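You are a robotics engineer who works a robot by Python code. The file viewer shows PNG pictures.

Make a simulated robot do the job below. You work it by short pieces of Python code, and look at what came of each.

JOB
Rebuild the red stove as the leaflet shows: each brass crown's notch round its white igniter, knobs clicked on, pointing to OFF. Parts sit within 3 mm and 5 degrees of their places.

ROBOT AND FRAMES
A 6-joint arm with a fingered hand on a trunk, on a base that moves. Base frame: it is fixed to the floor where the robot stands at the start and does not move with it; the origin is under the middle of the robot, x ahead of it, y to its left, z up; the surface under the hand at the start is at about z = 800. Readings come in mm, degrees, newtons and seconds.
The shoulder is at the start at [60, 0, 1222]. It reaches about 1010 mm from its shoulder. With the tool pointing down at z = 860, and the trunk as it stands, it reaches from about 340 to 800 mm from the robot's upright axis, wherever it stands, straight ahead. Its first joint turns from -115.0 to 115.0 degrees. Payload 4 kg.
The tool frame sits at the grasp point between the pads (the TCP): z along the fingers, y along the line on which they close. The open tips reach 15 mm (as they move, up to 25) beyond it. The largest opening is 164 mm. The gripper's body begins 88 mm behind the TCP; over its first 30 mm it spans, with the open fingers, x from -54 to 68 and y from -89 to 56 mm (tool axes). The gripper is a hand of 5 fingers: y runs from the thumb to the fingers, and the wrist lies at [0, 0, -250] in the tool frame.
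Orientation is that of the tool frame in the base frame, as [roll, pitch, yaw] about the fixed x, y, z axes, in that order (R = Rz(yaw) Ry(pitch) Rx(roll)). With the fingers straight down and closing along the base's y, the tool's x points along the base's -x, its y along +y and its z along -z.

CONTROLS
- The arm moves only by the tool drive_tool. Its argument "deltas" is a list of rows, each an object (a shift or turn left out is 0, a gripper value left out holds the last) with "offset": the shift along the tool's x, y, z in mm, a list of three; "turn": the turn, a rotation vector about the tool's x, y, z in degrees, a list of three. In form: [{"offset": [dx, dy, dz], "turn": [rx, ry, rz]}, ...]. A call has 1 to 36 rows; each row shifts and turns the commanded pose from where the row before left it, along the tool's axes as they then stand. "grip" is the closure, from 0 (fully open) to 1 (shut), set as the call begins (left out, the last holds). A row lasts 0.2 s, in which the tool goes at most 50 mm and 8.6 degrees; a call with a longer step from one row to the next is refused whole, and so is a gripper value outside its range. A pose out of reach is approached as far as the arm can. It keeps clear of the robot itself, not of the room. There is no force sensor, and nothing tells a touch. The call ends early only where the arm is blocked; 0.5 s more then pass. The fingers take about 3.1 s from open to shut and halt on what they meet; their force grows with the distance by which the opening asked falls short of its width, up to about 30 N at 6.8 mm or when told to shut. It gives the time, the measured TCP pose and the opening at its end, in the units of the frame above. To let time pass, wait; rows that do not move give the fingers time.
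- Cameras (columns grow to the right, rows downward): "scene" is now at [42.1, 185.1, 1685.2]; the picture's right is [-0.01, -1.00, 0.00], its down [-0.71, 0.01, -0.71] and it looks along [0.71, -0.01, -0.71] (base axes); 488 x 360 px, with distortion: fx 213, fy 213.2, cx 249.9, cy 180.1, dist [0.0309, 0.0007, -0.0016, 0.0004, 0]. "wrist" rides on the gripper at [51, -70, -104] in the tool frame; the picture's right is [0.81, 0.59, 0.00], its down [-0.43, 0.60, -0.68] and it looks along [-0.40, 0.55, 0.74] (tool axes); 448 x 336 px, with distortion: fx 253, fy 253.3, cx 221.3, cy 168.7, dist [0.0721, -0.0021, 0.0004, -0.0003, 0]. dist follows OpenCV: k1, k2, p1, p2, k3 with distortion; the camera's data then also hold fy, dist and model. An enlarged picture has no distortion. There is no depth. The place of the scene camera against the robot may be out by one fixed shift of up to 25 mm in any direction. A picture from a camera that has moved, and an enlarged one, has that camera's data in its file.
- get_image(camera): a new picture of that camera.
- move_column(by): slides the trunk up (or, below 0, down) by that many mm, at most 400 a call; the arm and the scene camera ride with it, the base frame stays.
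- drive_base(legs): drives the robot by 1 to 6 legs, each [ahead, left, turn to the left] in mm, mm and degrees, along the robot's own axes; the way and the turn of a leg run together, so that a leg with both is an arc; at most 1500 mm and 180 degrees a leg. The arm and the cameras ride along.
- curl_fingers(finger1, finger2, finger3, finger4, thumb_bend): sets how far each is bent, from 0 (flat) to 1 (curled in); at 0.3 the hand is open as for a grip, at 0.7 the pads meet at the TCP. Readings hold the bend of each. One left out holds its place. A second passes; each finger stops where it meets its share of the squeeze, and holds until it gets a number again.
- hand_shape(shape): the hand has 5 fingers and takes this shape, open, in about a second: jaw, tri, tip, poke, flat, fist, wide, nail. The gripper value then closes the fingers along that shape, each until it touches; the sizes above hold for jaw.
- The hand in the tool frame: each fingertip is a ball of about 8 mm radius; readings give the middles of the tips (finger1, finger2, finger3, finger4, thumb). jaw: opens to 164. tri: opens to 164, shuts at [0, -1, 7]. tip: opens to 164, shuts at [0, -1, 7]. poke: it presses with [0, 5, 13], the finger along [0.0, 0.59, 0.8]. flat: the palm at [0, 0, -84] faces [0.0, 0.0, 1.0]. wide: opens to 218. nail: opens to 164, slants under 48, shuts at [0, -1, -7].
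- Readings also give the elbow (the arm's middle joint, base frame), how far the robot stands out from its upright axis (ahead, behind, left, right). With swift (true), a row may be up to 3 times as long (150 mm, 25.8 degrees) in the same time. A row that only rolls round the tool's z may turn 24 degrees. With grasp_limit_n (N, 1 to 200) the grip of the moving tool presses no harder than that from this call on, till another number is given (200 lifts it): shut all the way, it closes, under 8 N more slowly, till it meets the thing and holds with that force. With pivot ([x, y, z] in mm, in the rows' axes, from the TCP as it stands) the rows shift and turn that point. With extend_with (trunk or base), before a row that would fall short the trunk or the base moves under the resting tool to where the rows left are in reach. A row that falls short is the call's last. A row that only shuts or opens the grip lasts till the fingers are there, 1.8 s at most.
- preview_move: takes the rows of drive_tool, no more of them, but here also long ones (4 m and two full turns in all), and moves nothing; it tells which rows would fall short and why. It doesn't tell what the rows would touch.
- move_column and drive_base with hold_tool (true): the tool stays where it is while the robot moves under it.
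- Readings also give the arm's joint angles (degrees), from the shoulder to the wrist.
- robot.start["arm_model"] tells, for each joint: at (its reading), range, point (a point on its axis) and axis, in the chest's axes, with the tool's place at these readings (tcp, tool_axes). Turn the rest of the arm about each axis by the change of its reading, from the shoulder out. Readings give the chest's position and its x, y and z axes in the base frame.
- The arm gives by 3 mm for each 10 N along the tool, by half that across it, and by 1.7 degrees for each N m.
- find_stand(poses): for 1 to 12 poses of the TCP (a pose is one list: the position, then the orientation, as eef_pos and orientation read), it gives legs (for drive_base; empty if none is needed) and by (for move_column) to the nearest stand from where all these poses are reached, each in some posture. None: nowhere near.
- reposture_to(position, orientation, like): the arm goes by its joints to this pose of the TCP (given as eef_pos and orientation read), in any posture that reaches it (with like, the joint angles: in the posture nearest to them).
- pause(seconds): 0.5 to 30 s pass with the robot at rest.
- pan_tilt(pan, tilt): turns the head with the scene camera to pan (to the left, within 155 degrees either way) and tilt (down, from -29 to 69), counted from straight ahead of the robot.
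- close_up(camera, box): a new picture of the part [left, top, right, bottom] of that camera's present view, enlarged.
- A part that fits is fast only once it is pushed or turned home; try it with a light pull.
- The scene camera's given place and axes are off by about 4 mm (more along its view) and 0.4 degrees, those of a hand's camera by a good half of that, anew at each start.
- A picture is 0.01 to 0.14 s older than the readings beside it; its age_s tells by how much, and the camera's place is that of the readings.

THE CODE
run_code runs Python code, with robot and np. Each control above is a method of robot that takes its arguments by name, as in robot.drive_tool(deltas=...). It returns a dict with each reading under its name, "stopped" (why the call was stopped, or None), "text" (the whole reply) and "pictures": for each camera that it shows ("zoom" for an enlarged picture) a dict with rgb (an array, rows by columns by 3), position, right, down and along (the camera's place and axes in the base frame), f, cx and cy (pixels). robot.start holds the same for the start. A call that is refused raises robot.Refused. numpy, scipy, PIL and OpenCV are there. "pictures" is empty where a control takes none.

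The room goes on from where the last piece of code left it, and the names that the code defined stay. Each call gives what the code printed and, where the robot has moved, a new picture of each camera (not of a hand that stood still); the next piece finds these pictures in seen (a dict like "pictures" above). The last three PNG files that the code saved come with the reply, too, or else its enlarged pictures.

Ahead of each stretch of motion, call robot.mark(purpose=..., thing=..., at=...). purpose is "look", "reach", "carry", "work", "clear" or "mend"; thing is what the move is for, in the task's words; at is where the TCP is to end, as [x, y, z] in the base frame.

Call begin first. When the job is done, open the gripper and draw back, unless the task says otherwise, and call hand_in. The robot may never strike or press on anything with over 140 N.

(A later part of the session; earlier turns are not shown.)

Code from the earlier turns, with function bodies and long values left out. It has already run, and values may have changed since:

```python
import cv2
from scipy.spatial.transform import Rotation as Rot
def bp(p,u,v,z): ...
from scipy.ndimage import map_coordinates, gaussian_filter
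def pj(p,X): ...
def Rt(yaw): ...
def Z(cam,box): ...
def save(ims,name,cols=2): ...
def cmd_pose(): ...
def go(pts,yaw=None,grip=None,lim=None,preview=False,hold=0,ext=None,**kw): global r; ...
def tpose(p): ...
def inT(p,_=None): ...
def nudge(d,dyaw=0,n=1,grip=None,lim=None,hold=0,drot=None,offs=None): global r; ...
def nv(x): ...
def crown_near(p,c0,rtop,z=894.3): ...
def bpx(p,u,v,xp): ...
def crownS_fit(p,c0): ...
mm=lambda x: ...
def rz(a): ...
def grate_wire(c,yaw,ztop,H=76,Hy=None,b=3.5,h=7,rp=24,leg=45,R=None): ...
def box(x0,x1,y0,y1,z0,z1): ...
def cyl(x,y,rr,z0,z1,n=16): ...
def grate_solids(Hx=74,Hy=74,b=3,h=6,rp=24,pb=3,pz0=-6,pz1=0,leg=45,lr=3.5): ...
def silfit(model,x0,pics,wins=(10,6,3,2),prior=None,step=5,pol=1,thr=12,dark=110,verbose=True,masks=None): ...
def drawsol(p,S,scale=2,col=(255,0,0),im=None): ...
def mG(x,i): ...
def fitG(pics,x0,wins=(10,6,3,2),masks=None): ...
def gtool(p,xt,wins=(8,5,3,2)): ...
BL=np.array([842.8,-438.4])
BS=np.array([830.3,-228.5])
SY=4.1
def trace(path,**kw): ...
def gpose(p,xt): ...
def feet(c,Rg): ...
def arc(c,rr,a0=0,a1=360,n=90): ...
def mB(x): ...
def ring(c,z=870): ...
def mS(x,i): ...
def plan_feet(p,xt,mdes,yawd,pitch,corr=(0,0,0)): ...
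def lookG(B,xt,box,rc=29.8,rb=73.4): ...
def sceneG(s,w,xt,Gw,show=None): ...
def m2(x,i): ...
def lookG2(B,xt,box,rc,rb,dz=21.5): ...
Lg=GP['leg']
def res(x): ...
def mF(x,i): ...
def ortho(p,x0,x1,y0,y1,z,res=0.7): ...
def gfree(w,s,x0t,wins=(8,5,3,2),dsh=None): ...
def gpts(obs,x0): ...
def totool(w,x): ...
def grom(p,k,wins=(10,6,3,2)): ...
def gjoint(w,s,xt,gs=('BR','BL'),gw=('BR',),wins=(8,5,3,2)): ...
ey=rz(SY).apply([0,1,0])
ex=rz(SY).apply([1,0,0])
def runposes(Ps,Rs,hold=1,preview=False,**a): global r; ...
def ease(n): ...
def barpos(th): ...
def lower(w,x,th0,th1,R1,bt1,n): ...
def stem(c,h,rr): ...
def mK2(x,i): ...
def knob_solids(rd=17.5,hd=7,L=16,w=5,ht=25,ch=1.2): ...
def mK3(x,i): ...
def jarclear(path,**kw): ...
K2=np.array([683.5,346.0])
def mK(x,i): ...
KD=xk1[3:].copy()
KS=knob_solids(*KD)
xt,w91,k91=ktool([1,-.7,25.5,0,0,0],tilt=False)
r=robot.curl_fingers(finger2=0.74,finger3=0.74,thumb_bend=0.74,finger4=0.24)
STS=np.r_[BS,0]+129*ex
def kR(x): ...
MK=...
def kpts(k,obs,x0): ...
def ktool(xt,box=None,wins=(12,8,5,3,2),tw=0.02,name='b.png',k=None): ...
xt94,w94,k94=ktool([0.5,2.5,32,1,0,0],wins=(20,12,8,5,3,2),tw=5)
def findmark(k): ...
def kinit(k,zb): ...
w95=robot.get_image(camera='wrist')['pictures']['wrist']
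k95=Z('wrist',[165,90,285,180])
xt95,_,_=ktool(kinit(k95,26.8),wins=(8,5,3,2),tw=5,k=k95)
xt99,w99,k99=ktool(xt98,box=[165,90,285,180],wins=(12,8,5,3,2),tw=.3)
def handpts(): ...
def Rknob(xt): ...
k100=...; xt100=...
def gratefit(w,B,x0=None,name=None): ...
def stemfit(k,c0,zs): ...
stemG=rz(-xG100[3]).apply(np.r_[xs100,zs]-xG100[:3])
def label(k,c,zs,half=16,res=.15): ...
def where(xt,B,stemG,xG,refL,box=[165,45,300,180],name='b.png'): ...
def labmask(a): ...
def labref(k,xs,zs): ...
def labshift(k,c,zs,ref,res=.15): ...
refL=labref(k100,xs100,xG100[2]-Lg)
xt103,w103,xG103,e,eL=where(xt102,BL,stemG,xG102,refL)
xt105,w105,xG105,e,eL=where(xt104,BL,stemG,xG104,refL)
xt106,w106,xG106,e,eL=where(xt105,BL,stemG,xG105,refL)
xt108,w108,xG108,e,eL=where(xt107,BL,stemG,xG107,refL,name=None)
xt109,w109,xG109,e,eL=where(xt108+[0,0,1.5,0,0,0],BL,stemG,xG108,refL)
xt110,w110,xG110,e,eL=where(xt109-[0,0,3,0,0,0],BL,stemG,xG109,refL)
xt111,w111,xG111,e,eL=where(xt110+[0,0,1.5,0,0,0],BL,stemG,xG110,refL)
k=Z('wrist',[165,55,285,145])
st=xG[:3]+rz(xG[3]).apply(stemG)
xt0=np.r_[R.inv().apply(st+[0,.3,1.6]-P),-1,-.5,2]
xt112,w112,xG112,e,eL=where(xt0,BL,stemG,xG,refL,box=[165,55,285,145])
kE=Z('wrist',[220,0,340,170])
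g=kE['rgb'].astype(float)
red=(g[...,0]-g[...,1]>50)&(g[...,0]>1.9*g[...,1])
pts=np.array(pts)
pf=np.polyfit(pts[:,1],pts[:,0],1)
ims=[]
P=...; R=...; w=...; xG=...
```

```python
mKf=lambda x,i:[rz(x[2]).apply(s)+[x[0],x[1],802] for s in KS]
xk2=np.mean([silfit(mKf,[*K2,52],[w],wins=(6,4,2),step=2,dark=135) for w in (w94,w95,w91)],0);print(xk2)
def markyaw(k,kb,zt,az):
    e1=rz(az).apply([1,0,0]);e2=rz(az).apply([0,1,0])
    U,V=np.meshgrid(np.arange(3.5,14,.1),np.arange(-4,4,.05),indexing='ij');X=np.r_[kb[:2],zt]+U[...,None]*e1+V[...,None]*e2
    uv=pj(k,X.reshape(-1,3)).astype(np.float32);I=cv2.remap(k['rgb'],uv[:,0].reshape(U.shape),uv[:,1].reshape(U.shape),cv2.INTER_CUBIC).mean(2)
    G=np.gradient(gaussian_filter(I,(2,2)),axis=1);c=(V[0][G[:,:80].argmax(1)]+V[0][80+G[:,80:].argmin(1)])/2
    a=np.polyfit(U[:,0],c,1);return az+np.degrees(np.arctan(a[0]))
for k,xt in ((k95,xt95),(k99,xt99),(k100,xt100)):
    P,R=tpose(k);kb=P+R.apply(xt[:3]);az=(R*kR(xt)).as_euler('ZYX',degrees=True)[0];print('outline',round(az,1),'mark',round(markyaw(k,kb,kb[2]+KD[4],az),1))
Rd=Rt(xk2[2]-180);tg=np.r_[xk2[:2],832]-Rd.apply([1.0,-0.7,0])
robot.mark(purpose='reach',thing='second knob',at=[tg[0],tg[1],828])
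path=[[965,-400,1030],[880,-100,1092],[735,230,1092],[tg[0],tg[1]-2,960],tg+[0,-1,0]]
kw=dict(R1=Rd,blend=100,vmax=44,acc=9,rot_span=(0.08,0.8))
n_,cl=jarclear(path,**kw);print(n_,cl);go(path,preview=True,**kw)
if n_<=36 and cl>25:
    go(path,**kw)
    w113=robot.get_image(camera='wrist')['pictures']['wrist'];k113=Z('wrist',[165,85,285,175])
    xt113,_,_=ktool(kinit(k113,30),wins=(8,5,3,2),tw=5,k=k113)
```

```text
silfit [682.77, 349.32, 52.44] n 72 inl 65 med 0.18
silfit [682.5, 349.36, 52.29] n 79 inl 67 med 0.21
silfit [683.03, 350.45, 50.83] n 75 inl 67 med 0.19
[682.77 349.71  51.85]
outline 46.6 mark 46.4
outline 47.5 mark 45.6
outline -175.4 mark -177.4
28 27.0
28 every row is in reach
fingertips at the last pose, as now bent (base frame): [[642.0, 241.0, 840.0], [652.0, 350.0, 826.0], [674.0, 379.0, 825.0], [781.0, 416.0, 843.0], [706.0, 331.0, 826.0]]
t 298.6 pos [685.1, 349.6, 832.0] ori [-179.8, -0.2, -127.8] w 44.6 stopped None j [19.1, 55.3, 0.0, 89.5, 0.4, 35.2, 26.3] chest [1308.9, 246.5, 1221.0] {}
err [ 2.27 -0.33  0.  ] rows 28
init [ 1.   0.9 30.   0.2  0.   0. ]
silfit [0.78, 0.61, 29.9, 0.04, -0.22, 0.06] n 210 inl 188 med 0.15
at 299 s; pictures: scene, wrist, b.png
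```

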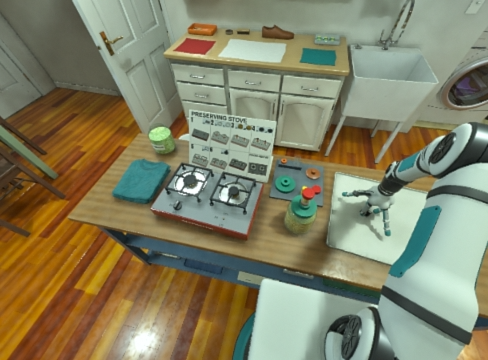

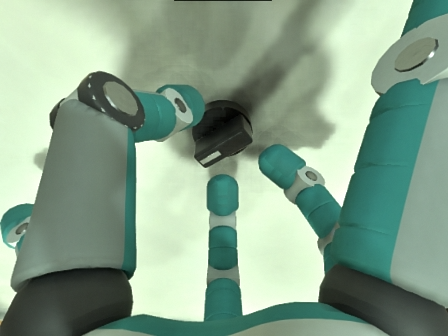

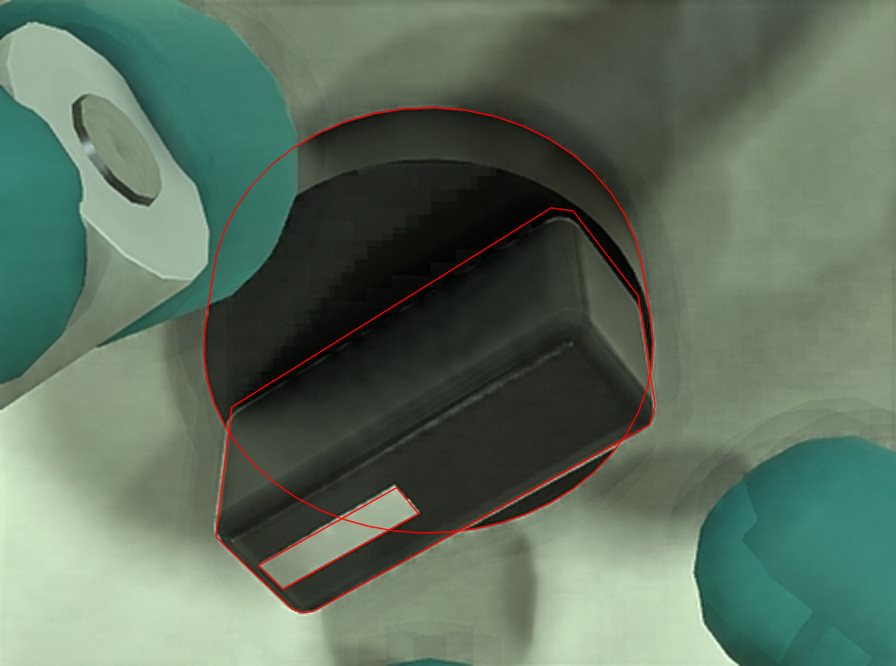

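```python
P,R=tpose(w113);d=R.apply([-0.2,1.6,2.6])
nudge(None,offs=[d*.6,d*.4],grip=1.0,lim=4,hold=6);print(r['fingertips'])
xt114,w114,k114=ktool([1,-1,27.3,0,0,0],box=[165,85,285,175],wins=(12,8,5,3,2),tw=1)
```

```text
t 300.7 pos [683.0, 351.1, 829.4] ori [-179.8, -0.2, -127.8] w 9.8 stopped None j [19.2, 55.7, 0.0, 89.0, 0.4, 35.2, 26.2] chest [1309.0, 246.5, 1221.0] {}
settled [682.7  351.1  830.28] [ 179.96   -0.07 -127.69] moved [-1.32  2.01 -1.38] asked [-1.14  1.13 -2.6 ]
[[106.6, -35.4, -5.5], [7.6, 12.5, 5.5], [-7.0, 11.5, 6.8], [-107.8, -34.4, -6.0], [0.3, -12.8, 6.7]]
silfit [0.93, 0.27, 26.66, -1.47, -0.53, 1.45] n 125 inl 106 med 0.2
at 301 s; pictures: scene, wrist, b.png
```

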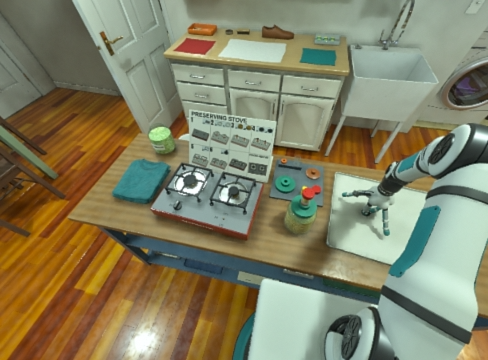

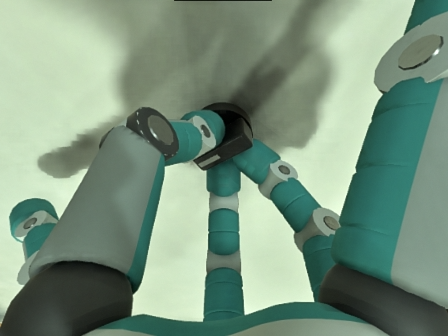

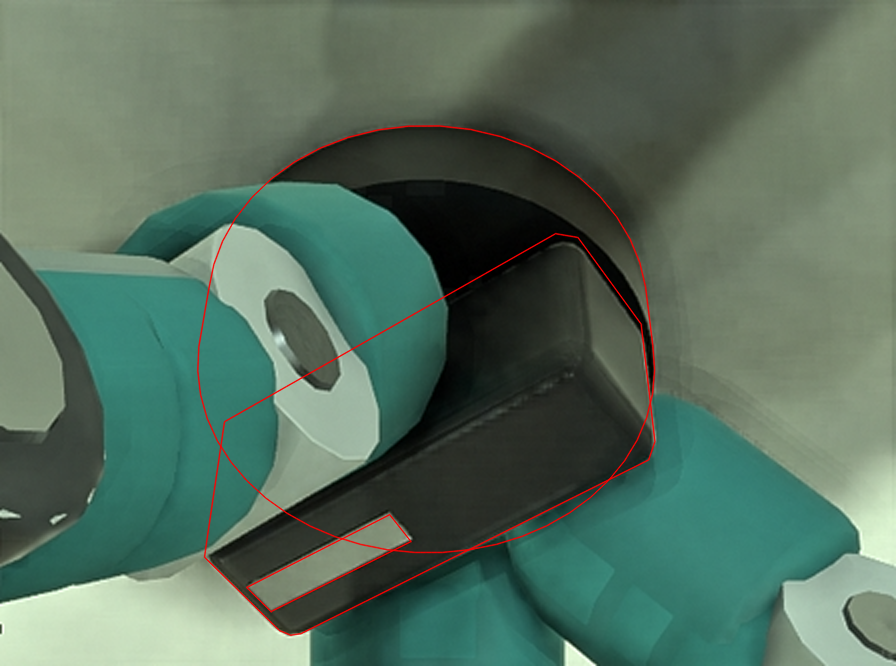

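```python
nudge(None,offs=[[0,0,-1.8],[0,0,-1.4]])
robot.mark(purpose='carry',thing='second knob',at=[STS[0],STS[1],891])
nudge(None,offs=[[0,0,0],[0,0,0],[0,0,3],[0,0,7],[0,0,10],[0,0,10]],grip=1.0,lim=10);print(r['fingertips'])
xt115,w115,k115=ktool(xt114-[0,0,1.5,0,0,0],box=[165,85,285,175],wins=(12,8,5,3,2),tw=.3)
P,R=tpose(k115);kb=P+R.apply(xt115[:3]);az=(R*kR(xt115)).as_euler('ZYX',degrees=True)[0];print('outline',az,'mark',markyaw(k115,kb,kb[2]+KD[4],az))
```

```text
t 301.5 pos [681.0, 351.7, 828.0] ori [-179.9, -0.2, -127.8] w 9.8 stopped None j [19.2, 56.2, 0.0, 88.3, 0.4, 35.5, 26.3] chest [1310.0, 245.8, 1221.1] {}
settled [679.13 350.75 828.94] [ 179.91   -0.07 -127.69] moved [-3.56 -0.35 -1.34] asked [ 0.   0.  -3.2]
t 303.0 pos [681.1, 351.0, 856.4] ori [-179.9, -0.3, -127.8] w 9.8 stopped None j [19.3, 52.5, 0.0, 90.2, 0.4, 37.3, 26.1] chest [1309.7, 247.7, 1221.2] {}
settled [682.21 351.73 857.94] [ 180.     -0.18 -127.74] moved [ 3.08  0.97 29.  ] asked [ 0.  0. 30.]
[[90.3, -29.3, 5.1], [7.7, 11.2, 5.3], [-6.5, 9.0, 7.1], [-95.5, -31.4, 3.0], [0.3, -12.8, 6.7]]
silfit [0.57, 0.04, 26.06, -1.92, -0.55, 0.16] n 142 inl 124 med 0.15
outline 50.340929095925155 mark 50.15902184401485
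at 303 s; pictures: scene, wrist, b.png
```

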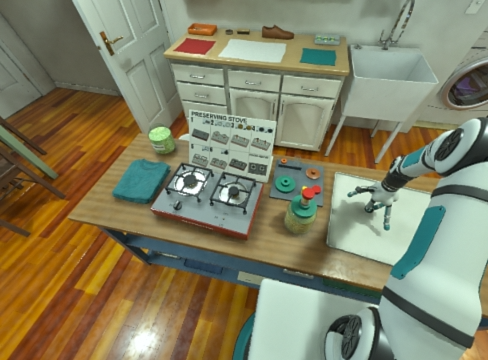

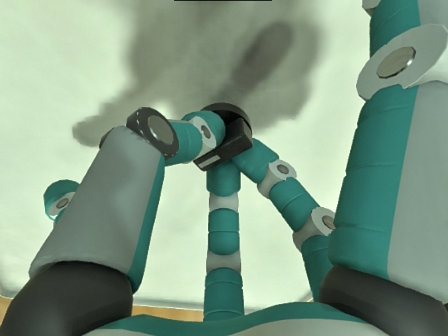

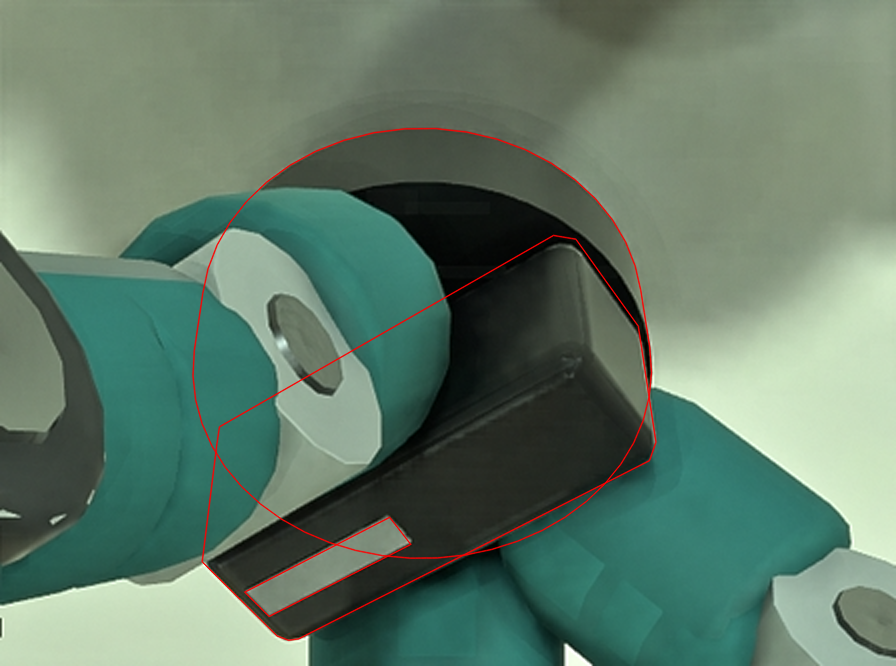

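```python
Rd=Rknob(xt115*[1,1,1,1,.3,.3]-[0,0,0,.2,0,0]);tg=STS+[0,0,908]-Rd.apply(xt115[:3]);print(tg,Rd.as_euler('xyz',degrees=True))
path=[[690,335,990],[750,225,1100],[890,-90,1100],[tg[0],tg[1]+3,1020],tg+[0,1.5,0]]
kw=dict(R1=Rd,blend=80,vmax=42,acc=8,rot_span=(0.08,0.88))
n_,cl=jarclear(path,**kw);print(n_,cl);go(path,preview=True,**kw)
if n_<=36 and cl>25:
    go(path,**kw);print(r['fingertips'])
    xt116,w116,k116=ktool(xt115,box=[165,45,300,180],wins=(12,8,5,3,2),tw=.3,name='c.png')
    xG116=gratefit(w116,BS,name='a.png');zs=xG116[2]-Lg
    ks116=Z('wrist',[190,70,265,126]);xs116,S=stemfit(ks116,STS[:2],zs)
    P,R=tpose(w116);kb=P+R.apply(xt116[:3]);Rk=R*kR(xt116)
    print('stove z',zs,'stem',xs116,'knob',kb,'knob - stem top',kb-[*xs116,zs+9.7],'knob ypr',Rk.as_euler('ZYX',degrees=True),'mark',markyaw(k116,kb,kb[2]+KD[4],Rk.as_euler('ZYX',degrees=True)[0]))
    save([drawsol(ks116,S)],'b.png');print(cmd_pose()[0],P,r['eef_pos'])
```

```text
[ 958.41 -219.23  934.06] [179.84   0.05   6.22]
25 35.0
25 every row is in reach
fingertips at the last pose, as now bent (base frame): [[1045.0, -179.0, 929.0], [968.0, -228.0, 928.0], [953.0, -229.0, 927.0], [861.0, -197.0, 931.0], [957.0, -205.0, 927.0]]
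t 309.0 pos [958.0, -219.0, 933.6] ori [179.8, -0.1, 6.1] w 9.6 stopped None j [-49.2, 38.9, 0.0, 101.4, 0.4, 39.3, -39.4] chest [1310.7, 244.2, 1221.7] {}
err [-0.41 -1.27 -0.46] rows 25
[[89.2, -29.0, 5.1], [8.2, 9.3, 5.4], [-6.9, 8.5, 6.8], [-95.5, -31.4, 3.0], [0.3, -12.8, 6.7]]
silfit [0.88, 0.27, 26.01, -2.27, 1.41, 1.97] n 113 inl 107 med 0.09
silfit [828.97, -228.48, 909.09, 3.75] n 346 inl 301 med 0.22
silfit [959.3, -219.91] n 97 inl 93 med 0.38
stove z 865.918995682865 stem [ 959.3  -219.91] knob [ 956.96 -220.37  908.1 ] knob - stem top [-2.34 -0.46 32.48] knob ypr [-176.02    1.89    1.85] mark -176.6782861839202
[ 958.61 -218.1   933.81] [ 956.08 -220.    934.11] [958.0, -219.0, 933.6]
at 309 s; pictures: scene, wrist, c.png, a.png, b.png
```

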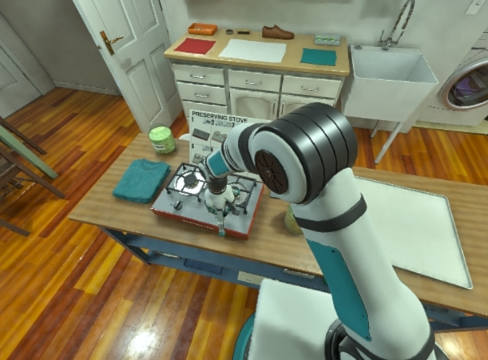

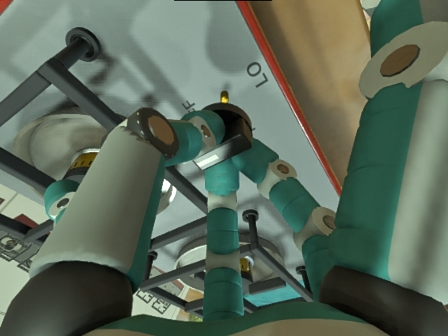

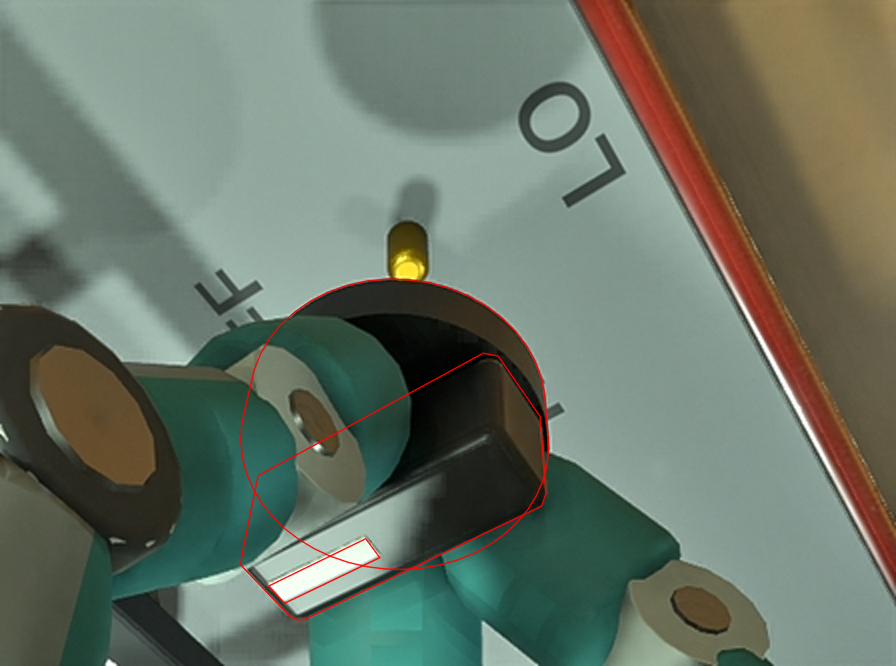

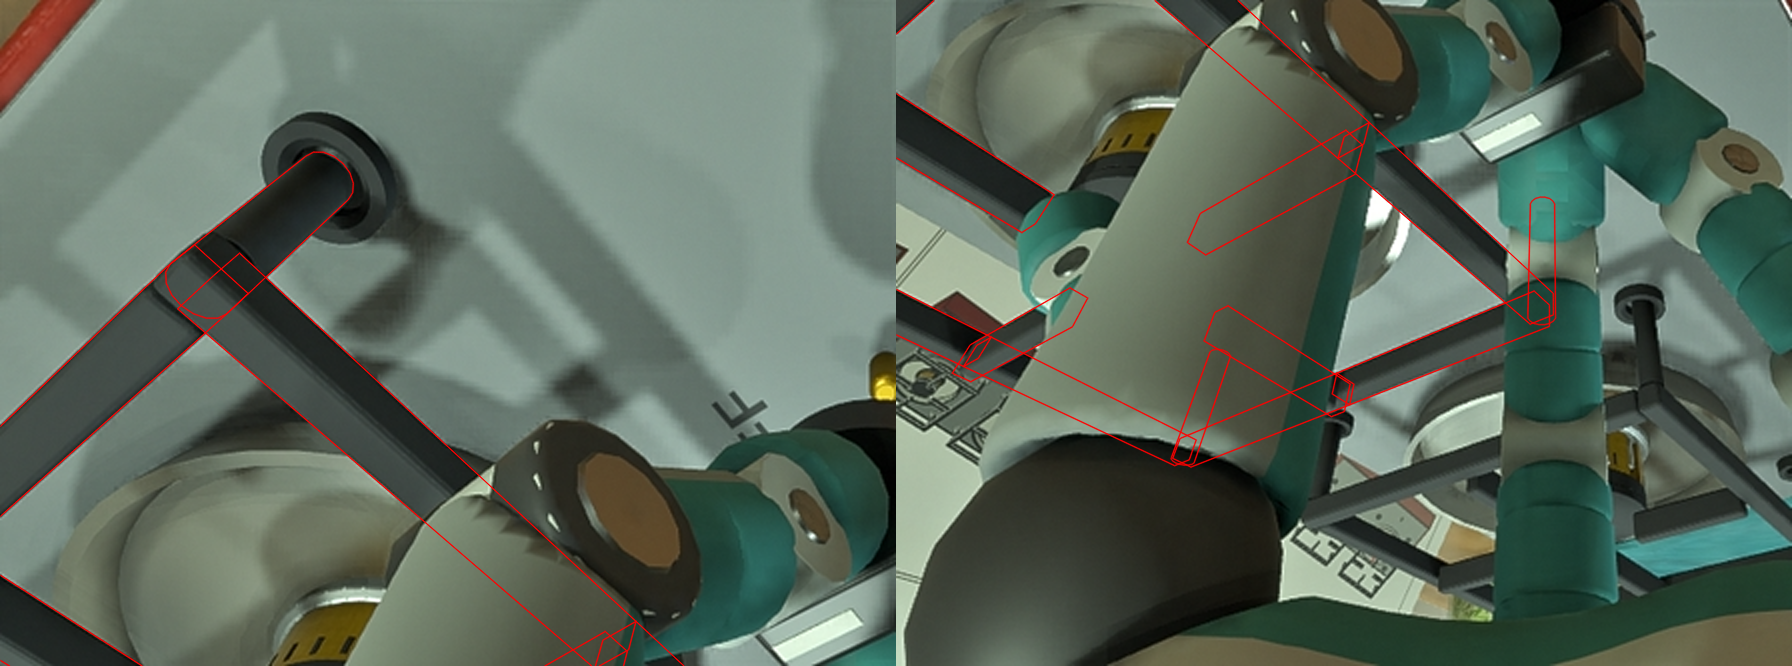

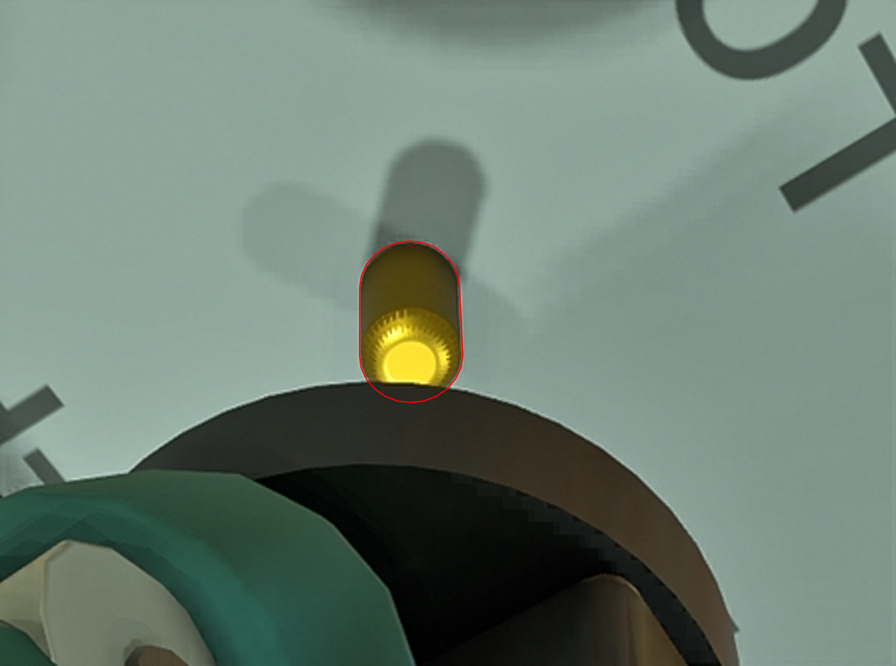

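```python
stemG2=rz(-xG116[3]).apply(np.r_[xs116,zs]-xG116[:3]);print(stemG2)
refL2=labref(k116,xs116,zs)
dR=rz(SY+180+0.6)*Rk.inv();dr=np.degrees(dR.as_rotvec())*[.85,.85,1];dR=Rot.from_rotvec(np.radians(dr));print(dr)
d=np.r_[xs116,zs+9.7+3.2]-kb-(dR.apply(kb-P)-(kb-P))+[0,-.6,0];print(d)
nudge(None,offs=[d*f for f in(.17,.28,.27,.17,.08,.03)],drot=dr)
xt117,w117,xG117,e,eL=where(xt116,BS,stemG2,xG116,refL2)
```

```text
[130.62   0.04 -43.17]
[1.44 1.72 0.75]
[  3.12  -0.8  -29.27]
t 310.7 pos [960.0, -218.5, 903.9] ori [-178.6, 1.7, 7.1] w 9.8 stopped None j [-50.5, 42.3, 0.0, 100.9, -3.5, 36.8, -35.8] chest [1310.7, 244.1, 1221.7] {}
settled [ 958.88 -219.11  904.45] [-178.73    1.5     6.99] moved [  2.79   0.89 -29.66] asked [  3.12  -0.8  -29.27]
silfit [0.82, -0.02, 26.0, -2.07, 0.04, 1.56] n 129 inl 114 med 0.18
silfit [828.6, -228.23, 907.67, 3.61] n 303 inl 266 med 0.31
knob - stem foot: by grate [-0.01  1.46 13.94] by label [-0.61  1.76] 0.91 ypr [-175.12    0.01   -1.17]
at 311 s; pictures: scene, wrist, b.png
```

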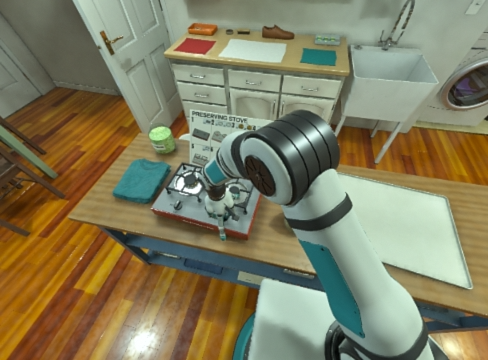

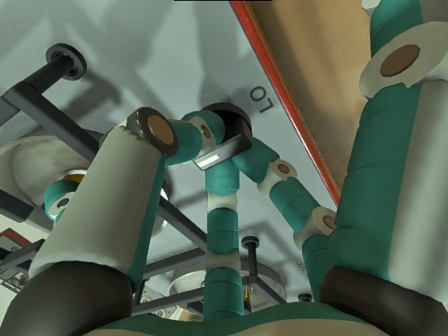

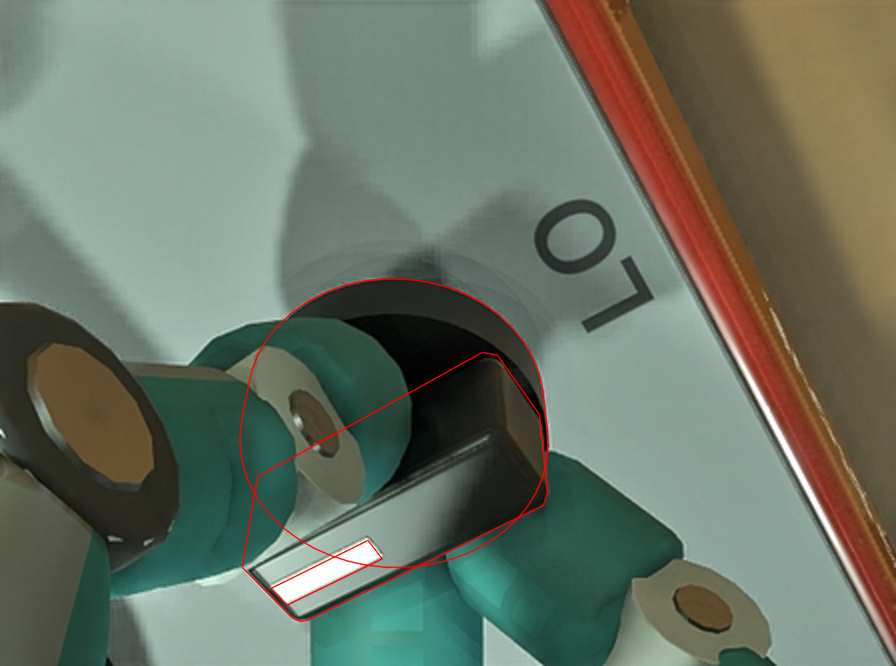

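```python
nudge(None,offs=[[0.2,-1.1,-1.2],[0.1,-0.5,-1.6]])
xt118,w118,xG118,e,eL=where(xt117,BS,stemG2,xG117,refL2)
k=Z('wrist',[180,120,270,187]);P,R=tpose(k);kb=P+R.apply(xt118[:3]);print('mark',markyaw(k,kb,kb[2]+KD[4],184.1))
```

```text
t 311.6 pos [960.3, -219.6, 900.9] ori [-178.6, 1.7, 7.1] w 9.5 stopped None j [-50.6, 42.8, 0.0, 100.6, -3.5, 36.6, -35.7] chest [1310.7, 244.0, 1221.7] {}
settled [ 960.39 -222.5   900.94] [-178.74    1.57    7.18] moved [ 1.51 -3.39 -3.51] asked [ 0.3 -1.6 -2.8]
silfit [0.85, -0.11, 25.81, -2.07, 0.09, 1.42] n 124 inl 113 med 0.17
silfit [829.91, -230.96, 907.78, 3.79] n 297 inl 263 med 0.29
knob - stem foot: by grate [ 0.2   0.46 10.51] by label [-0.1   0.46] 0.91 ypr [-174.92   -0.2    -1.12]
mark 184.79032549685112
at 312 s; pictures: scene, wrist, b.png
```

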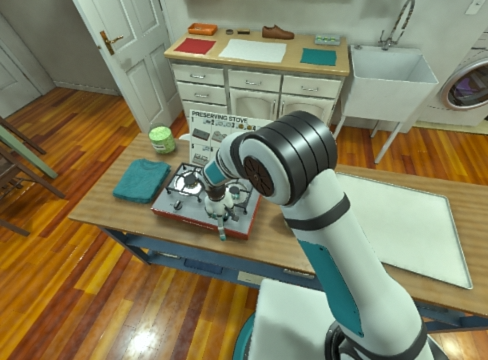

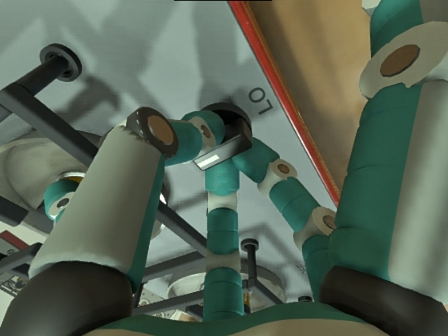

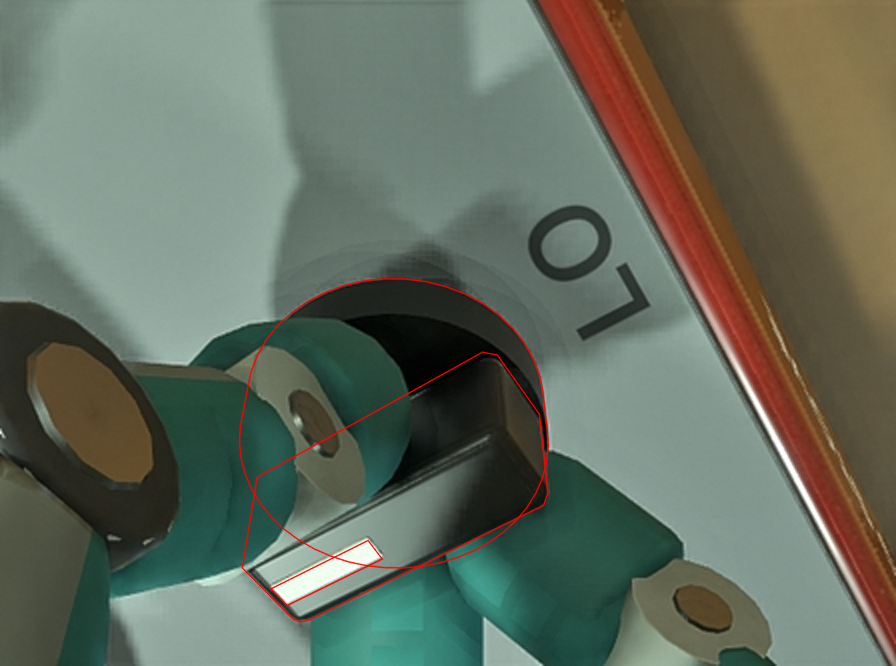

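```python
robot.mark(purpose='work',thing='second knob',at=[960,-220.5,890])
nudge(None,offs=[[0,-.4,-2],[0,0,-2.5],[0,0,-2.5]],dyaw=-0.5)
xt119,w119,xG119,e,eL=where(xt118,BS,stemG2,xG118,refL2);print(cmd_pose()[0])
```

```text
t 312.7 pos [963.7, -219.7, 895.2] ori [-178.6, 1.6, 6.5] w 9.5 stopped None j [-50.7, 43.7, 0.0, 100.3, -3.6, 36.2, -34.9] chest [1310.5, 244.1, 1221.6] {}
settled [ 961.96 -220.72  894.73] [-178.64    1.69    6.63] moved [ 1.57  1.79 -6.2 ] asked [ 0.  -0.4 -7. ]
silfit [0.1, -0.71, 26.62, -1.37, -3.78, 0.4] n 133 inl 122 med 0.24
silfit [830.95, -228.08, 908.83, 3.7] n 303 inl 267 med 0.31
knob - stem foot: by grate [-0.17  0.14  2.48] by label [-0.17 -0.01] 0.9 ypr [-174.75   -1.32   -5.1 ]
[ 962.31 -220.45  894.72]
at 313 s; pictures: scene, wrist, b.png
```

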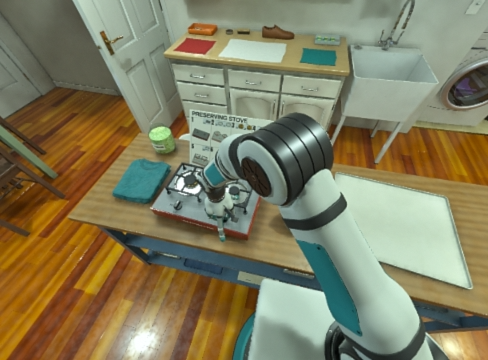

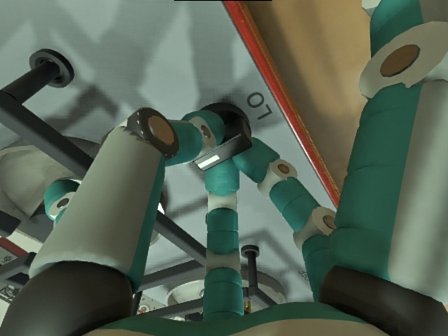

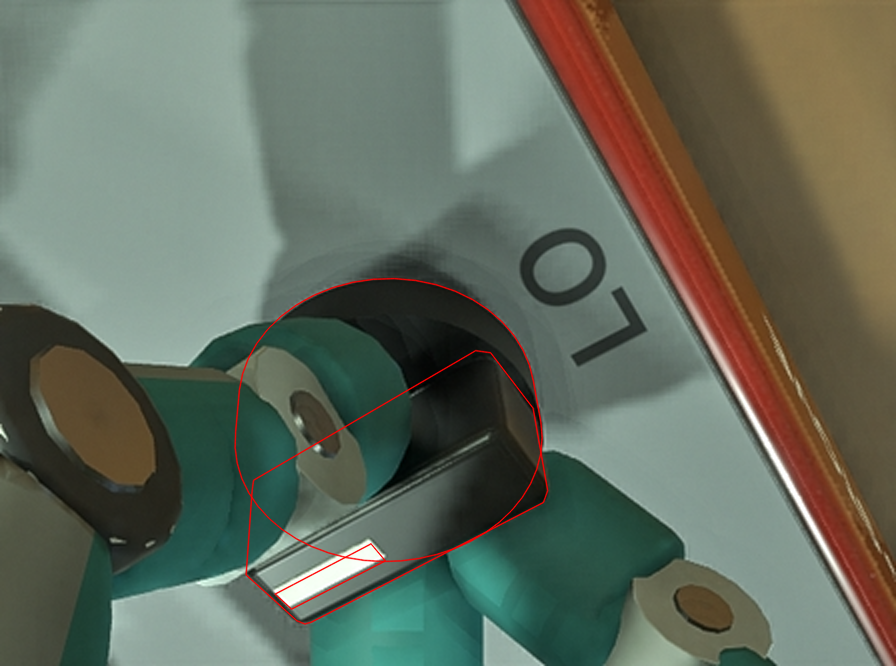

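```python
def kfit2(xt,box=[175,85,285,180],name='b.png'):
    """outline plus the white mark's edges"""
    k=Z('wrist',box);q=inT(k);x=np.array(xt,float)
    m=lambda x,i:[kR(x).apply(s)+x[:3] for s in KS]
    x=silfit(m,x,[q],wins=(8,5,3),step=3,dark=135,prior=lambda y:(y-np.array(xt))[4:6]*.3,verbose=False)
    mm=lambda y,i:[kR(x).apply(MK+[y[0],y[1],0])+x[:3]]
    y=silfit(mm,[0,0],[q],wins=(6,4,2),step=2,pol=-1,dark=0,verbose=False)
    x2=x.copy();x2[4]-=np.degrees(y[1]/KD[4]);x2[5]+=np.degrees(y[0]/KD[4])
    P,R=tpose(k);Rk=R*kR(x2);kb=P+R.apply(x[:3])
    print('mark shift',np.round(y,2),'ypr by outline',np.round((R*kR(x)).as_euler('ZYX',degrees=True),1),'with mark',np.round(Rk.as_euler('ZYX',degrees=True),1),'mark az',round(markyaw(k,kb+(R*kR(x)).apply([y[0],y[1],KD[4]])*[1,1,0],kb[2]+KD[4],184.1),1))
    if name:save([drawsol(q,m(x,0)+mm(y,0))],name)
    return x
kfit2(xt119,name=None)
nudge(None,offs=[[-.7,.5,-1],[-.5,.3,-1.5],[0,0,-1.5]])
xt120,w120,xG120,e,eL=where(xt119,BS,stemG2,xG119,refL2,name=None);print(cmd_pose()[0]);kfit2(xt120)
```

```text
mark shift [-0.08 -0.27] ypr by outline [-175.5   -2.1   -3.6] with mark [-175.5   -2.3   -2.9] mark az 185.7
t 313.8 pos [961.1, -220.1, 892.5] ori [-178.5, 1.5, 6.5] w 9.7 stopped None j [-50.5, 44.0, 0.0, 100.2, -3.5, 35.8, -35.2] chest [1310.8, 244.1, 1221.7] {}
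settled [ 960.31 -221.6   892.11] [-178.82    1.66    6.59] moved [-1.65 -0.88 -2.62] asked [-1.2  0.8 -4. ]
silfit [1.16, 0.01, 25.38, -1.82, 0.15, 2.12] n 123 inl 109 med 0.22
silfit [830.5, -229.67, 908.39, 3.65] n 299 inl 252 med 0.33
knob - stem foot: by grate [-0.18  0.28  1.5 ] by label [-0.18  0.13] 0.9 ypr [-175.27    0.43   -0.97]
[ 961.08 -219.62  890.79]
mark shift [-0.09 -0.26] ypr by outline [-175.4    0.9   -1.5] with mark [-175.4    0.7   -0.9] mark az 184.0
at 314 s; pictures: scene, wrist, b.png
```

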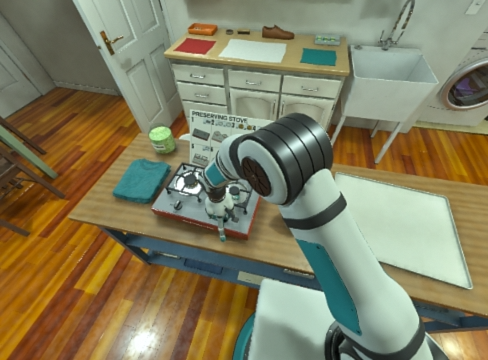

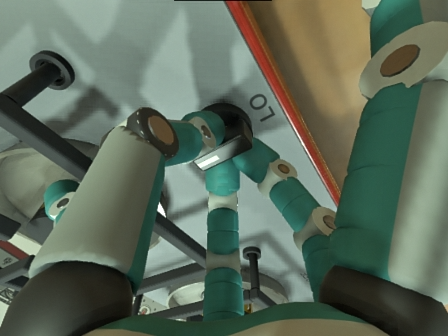

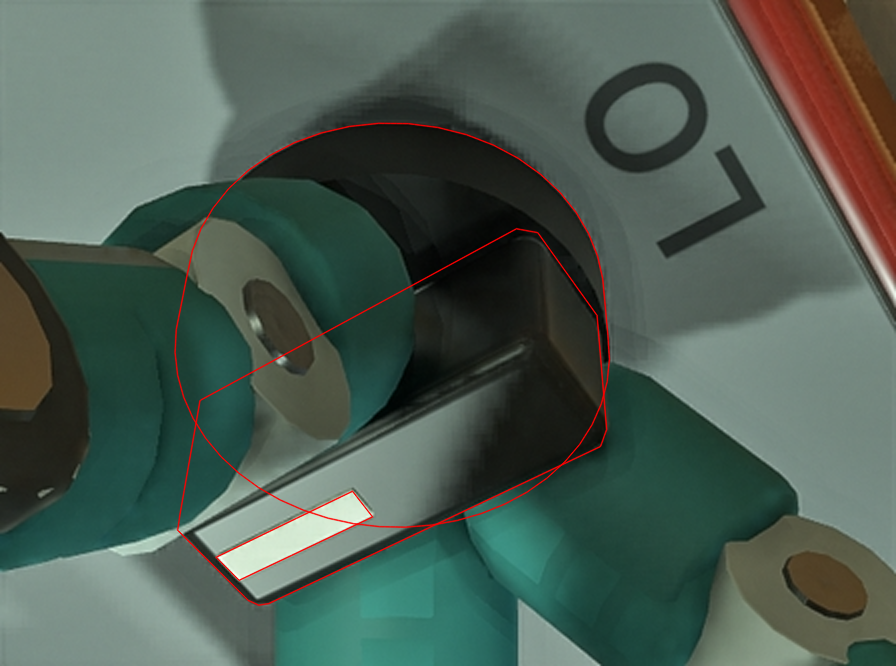

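```python
nudge(None,offs=[[0,0,-3],[0,0,-3],[0,0,-3],[0,0,-2.5]],hold=2);print(r['fingertips'])
xt121,w121,xG121,e,eL=where(xt120,BS,stemG2,xG120,refL2,name=None);print(cmd_pose()[0]);kfit2(xt121)
```

```text
t 315.2 pos [959.5, -219.9, 891.7] ori [-178.5, 1.7, 6.5] w 10.3 stopped None j [-50.6, 44.6, 0.0, 99.5, -3.8, 36.1, -34.8] chest [1311.2, 246.6, 1222.8] {}
settled [ 958.96 -219.96  891.62] [-178.56    1.88    6.46] moved [-1.34  1.64 -0.49] asked [  0.    0.  -11.5]
[[89.2, -29.0, 5.1], [7.5, 10.8, 6.5], [-6.9, 8.9, 6.0], [-95.5, -31.4, 3.0], [0.3, -12.8, 6.7]]
silfit [1.6, -0.25, 24.42, -1.74, 0.5, 2.14] n 119 inl 108 med 0.18
silfit [829.44, -227.78, 908.76, 3.75] n 297 inl 240 med 0.28
knob - stem foot: by grate [-0.12  0.18  1.59] by label [-0.27  0.03] 0.89 ypr [-175.34    0.22   -0.88]
[ 960.84 -219.53  879.26]
mark shift [-0.08 -0.18] ypr by outline [-175.1    0.7   -1. ] with mark [-175.1    0.5   -0.5] mark az 184.0
at 315 s; pictures: scene, wrist, b.png
```

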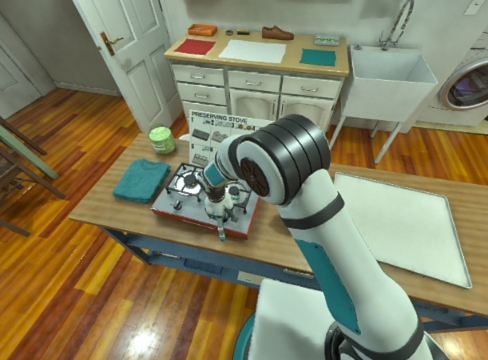

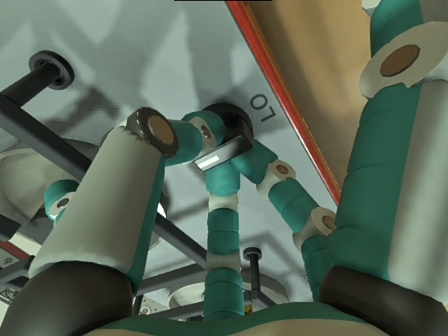

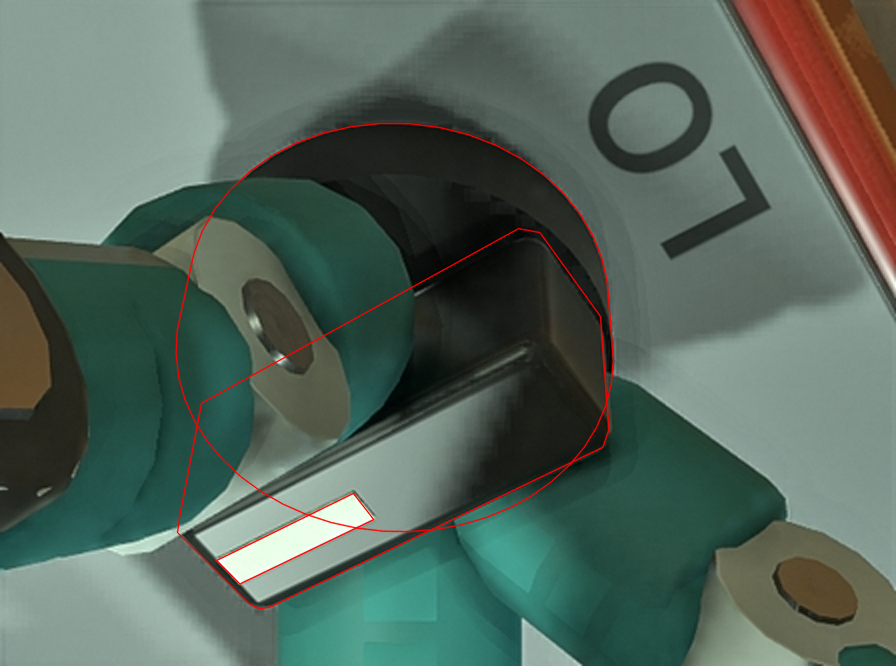

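```python
nudge(None,offs=[[0,0,3.5],[0,0,3.5],[0,0,2.5],[0,0,1.3],[0,0,0]],grip=1.0,lim=3)
xt122,w122,xG122,e,eL=where(xt121,BS,stemG2,xG121,refL2,name=None);print(r['fingertips'])
nudge(None,offs=[[0,0,1.5],[0,0,1.5],[0,0,1.4],[0,0,1.2]],hold=1);print(r['fingertips'])
xt123,w123,xG123,e,eL=where(xt122+[0,0,2,0,0,0],BS,stemG2,xG122,refL2,name=None);print(cmd_pose()[0]);kfit2(xt123)
```

```text
t 316.7 pos [959.7, -220.3, 892.8] ori [-178.5, 1.5, 6.5] w 9.3 stopped None j [-50.5, 44.0, 0.0, 100.1, -3.5, 36.0, -35.2] chest [1311.3, 243.6, 1222.0] {}
settled [ 959.23 -220.69  892.71] [-178.71    1.58    6.61] moved [ 0.26 -0.73  1.09] asked [ 0.   0.  10.8]
silfit [1.48, 0.23, 25.57, -1.88, 0.21, 2.11] n 120 inl 105 med 0.17
silfit [829.61, -228.99, 908.63, 3.73] n 300 inl 257 med 0.35
knob - stem foot: by grate [0.   0.19 1.65] by label [-0.15  0.19] 0.9 ypr [-175.32    0.49   -1.03]
[[100.5, -31.3, -1.8], [7.7, 11.9, 6.2], [-7.0, 10.1, 7.5], [-100.8, -32.8, -1.2], [0.3, -12.8, 6.7]]
t 317.8 pos [961.4, -219.1, 895.9] ori [-178.5, 1.5, 6.5] w 9.2 stopped None j [-50.5, 43.6, 0.0, 100.4, -3.5, 36.1, -35.3] chest [1310.3, 243.2, 1221.9] {}
settled [ 959.77 -219.93  894.78] [-178.74    1.5     6.6 ] moved [0.54 0.75 2.07] asked [0.  0.  5.6]
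[[101.6, -33.4, -1.4], [7.7, 11.9, 6.2], [-6.6, 10.9, 7.0], [-104.0, -33.9, -2.8], [0.3, -12.8, 6.7]]
silfit [1.09, 0.67, 27.53, -1.77, 0.42, 2.15] n 122 inl 110 med 0.18
silfit [829.95, -228.4, 908.94, 3.6] n 303 inl 262 med 0.27
knob - stem foot: by grate [-0.16  0.2   1.45] by label [-0.16  0.05] 0.9 ypr [-175.22    0.61   -0.79]
[ 961.01 -219.76  895.51]
mark shift [-0.08 -0.23] ypr by outline [-175.3    0.9   -1. ] with mark [-175.3    0.7   -0.5] mark az 183.8
at 318 s; pictures: scene, wrist, b.png
```

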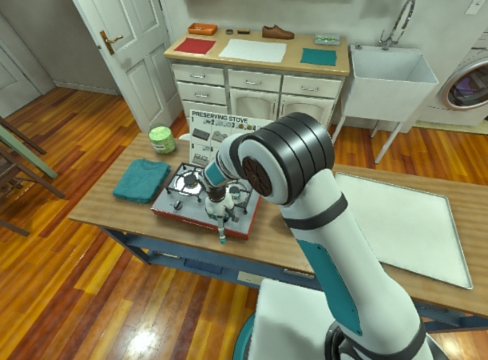

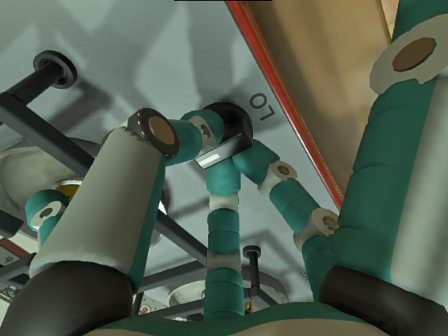

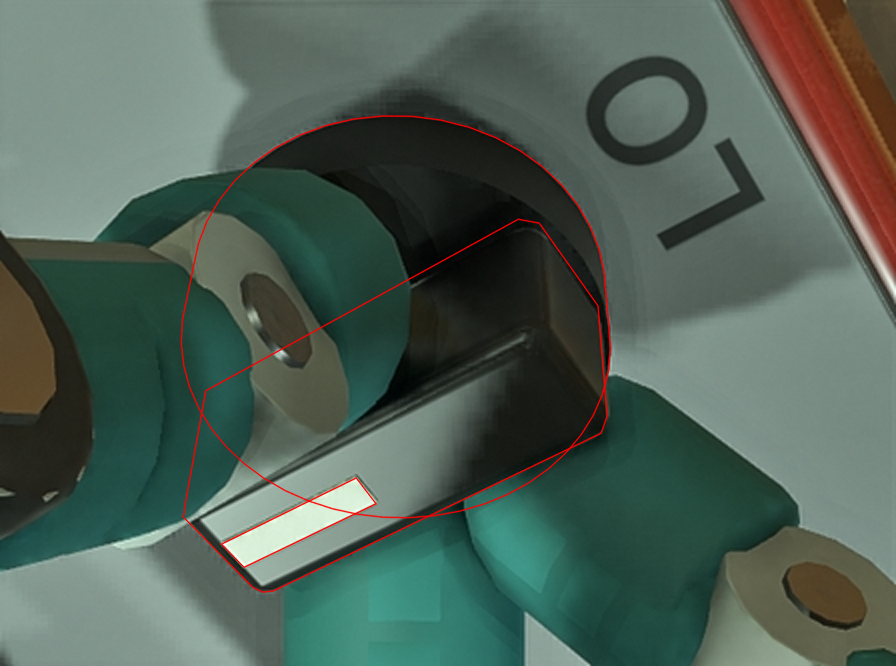

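```python
robot.mark(purpose='clear',thing='second knob',at=[985,230,1110])
nudge(None,offs=[[0,0,0],[0,0,4],[0,0,10],[0,0,14],[0,0,10]],grip=0.73,lim=14)
w=robot.get_image(camera='wrist')['pictures']['wrist']
P,R=tpose(w);xG=gratefit(w,BS,xG123);st=xG[:3]+rz(xG[3]).apply(stemG2)
xt0=np.r_[R.inv().apply(st+[0,.1,1.6]-P),xt123[3:]]
xt124,w124,xG124,e,eL=where(xt0,BS,stemG2,xG,refL2,box=[165,55,285,145],name=None);kfit2(xt124,box=[175,60,275,135])
path=[[965,-205,1060],[985,-60,1110],[985,230,1110]];kw=dict(R1=Rt(-20),blend=100,vmax=42,acc=10,rot_span=(0.25,1))
print(jarclear(path,**kw));go(path,preview=True,**kw)
go(path,grip=0.0,**kw)
f1_=Z('scene',[148,160,272,245]);f2_=Z('scene',[160,162,220,218]);f3_=Z('scene',[203,173,263,232]);f4_=Z('scene',[100,95,345,255])
up=lambda z:cv2.resize(z['rgb'],None,fx=2,fy=2,interpolation=cv2.INTER_CUBIC)
save([up(f2_),up(f3_)],'a.png');save([up(f1_),up(f4_)],'c.png')
```

```text
t 320.5 pos [961.2, -220.1, 932.0] ori [-178.5, 1.5, 6.5] w 44.7 stopped None j [-50.6, 39.1, 0.0, 101.3, -3.2, 39.8, -35.5] chest [1310.1, 244.0, 1221.9] {}
settled [ 959.16 -219.76  933.9 ] [-178.71    1.57    6.7 ] moved [-0.61  0.17 39.12] asked [ 0.  0. 38.]
silfit [828.44, -229.02, 908.24, 3.92] n 347 inl 316 med 0.21
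silfit [1.52, 2.05, 67.09, -2.43, 1.12, 1.42] n 175 inl 166 med 0.09
silfit [828.44, -229.02, 908.24, 3.92] n 346 inl 315 med 0.21
knob - stem foot: by grate [ 0.16 -0.3   1.7 ] by label [-0.29  0.  ] 0.92 ypr [-175.76   -0.21   -0.1 ]
mark shift [ 0.07 -0.12] ypr by outline [-175.6   -0.3   -0. ] with mark [-175.6   -0.1    0.3] mark az 184.0
(17, np.float64(78.7))
17 would fall short: row 14, 15 (row 14: joint 2 at its end (1 is at the shoulder); short by 10.0 mm and 1.0 degrees; no clear posture reaches the last pose from here; it does with the base 0.0 mm ahead and 100.0 to the left; it does with the tool turned by [14.0, -5.0, 0.0] degrees about the base axes; with extend_with the robot looks for a place from which the rows are in reach)
fingertips at the last pose, as now bent (base frame): [[1103.0, 226.0, 1121.0], [994.0, 201.0, 1104.0], [960.0, 212.0, 1103.0], [892.0, 302.0, 1120.0], [995.0, 258.0, 1104.0]]
t 324.6 pos [984.4, 160.8, 1111.3] ori [-179.7, 0.4, -15.6] w 163.7 stopped None j [-8.4, -17.8, 0.0, 144.2, -0.5, 53.4, -57.9] chest [1312.2, 246.8, 1221.0] {}
err [ -0.6 -69.2   1.3] rows 17
['out of reach, approached as far as the arm can: row 14 (row 14: joint 2 at its end (1 is at the shoulder); short by 10.0 mm and 1.0 degrees)']
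at 325 s; pictures: scene, wrist, b.png, a.png, c.png
```

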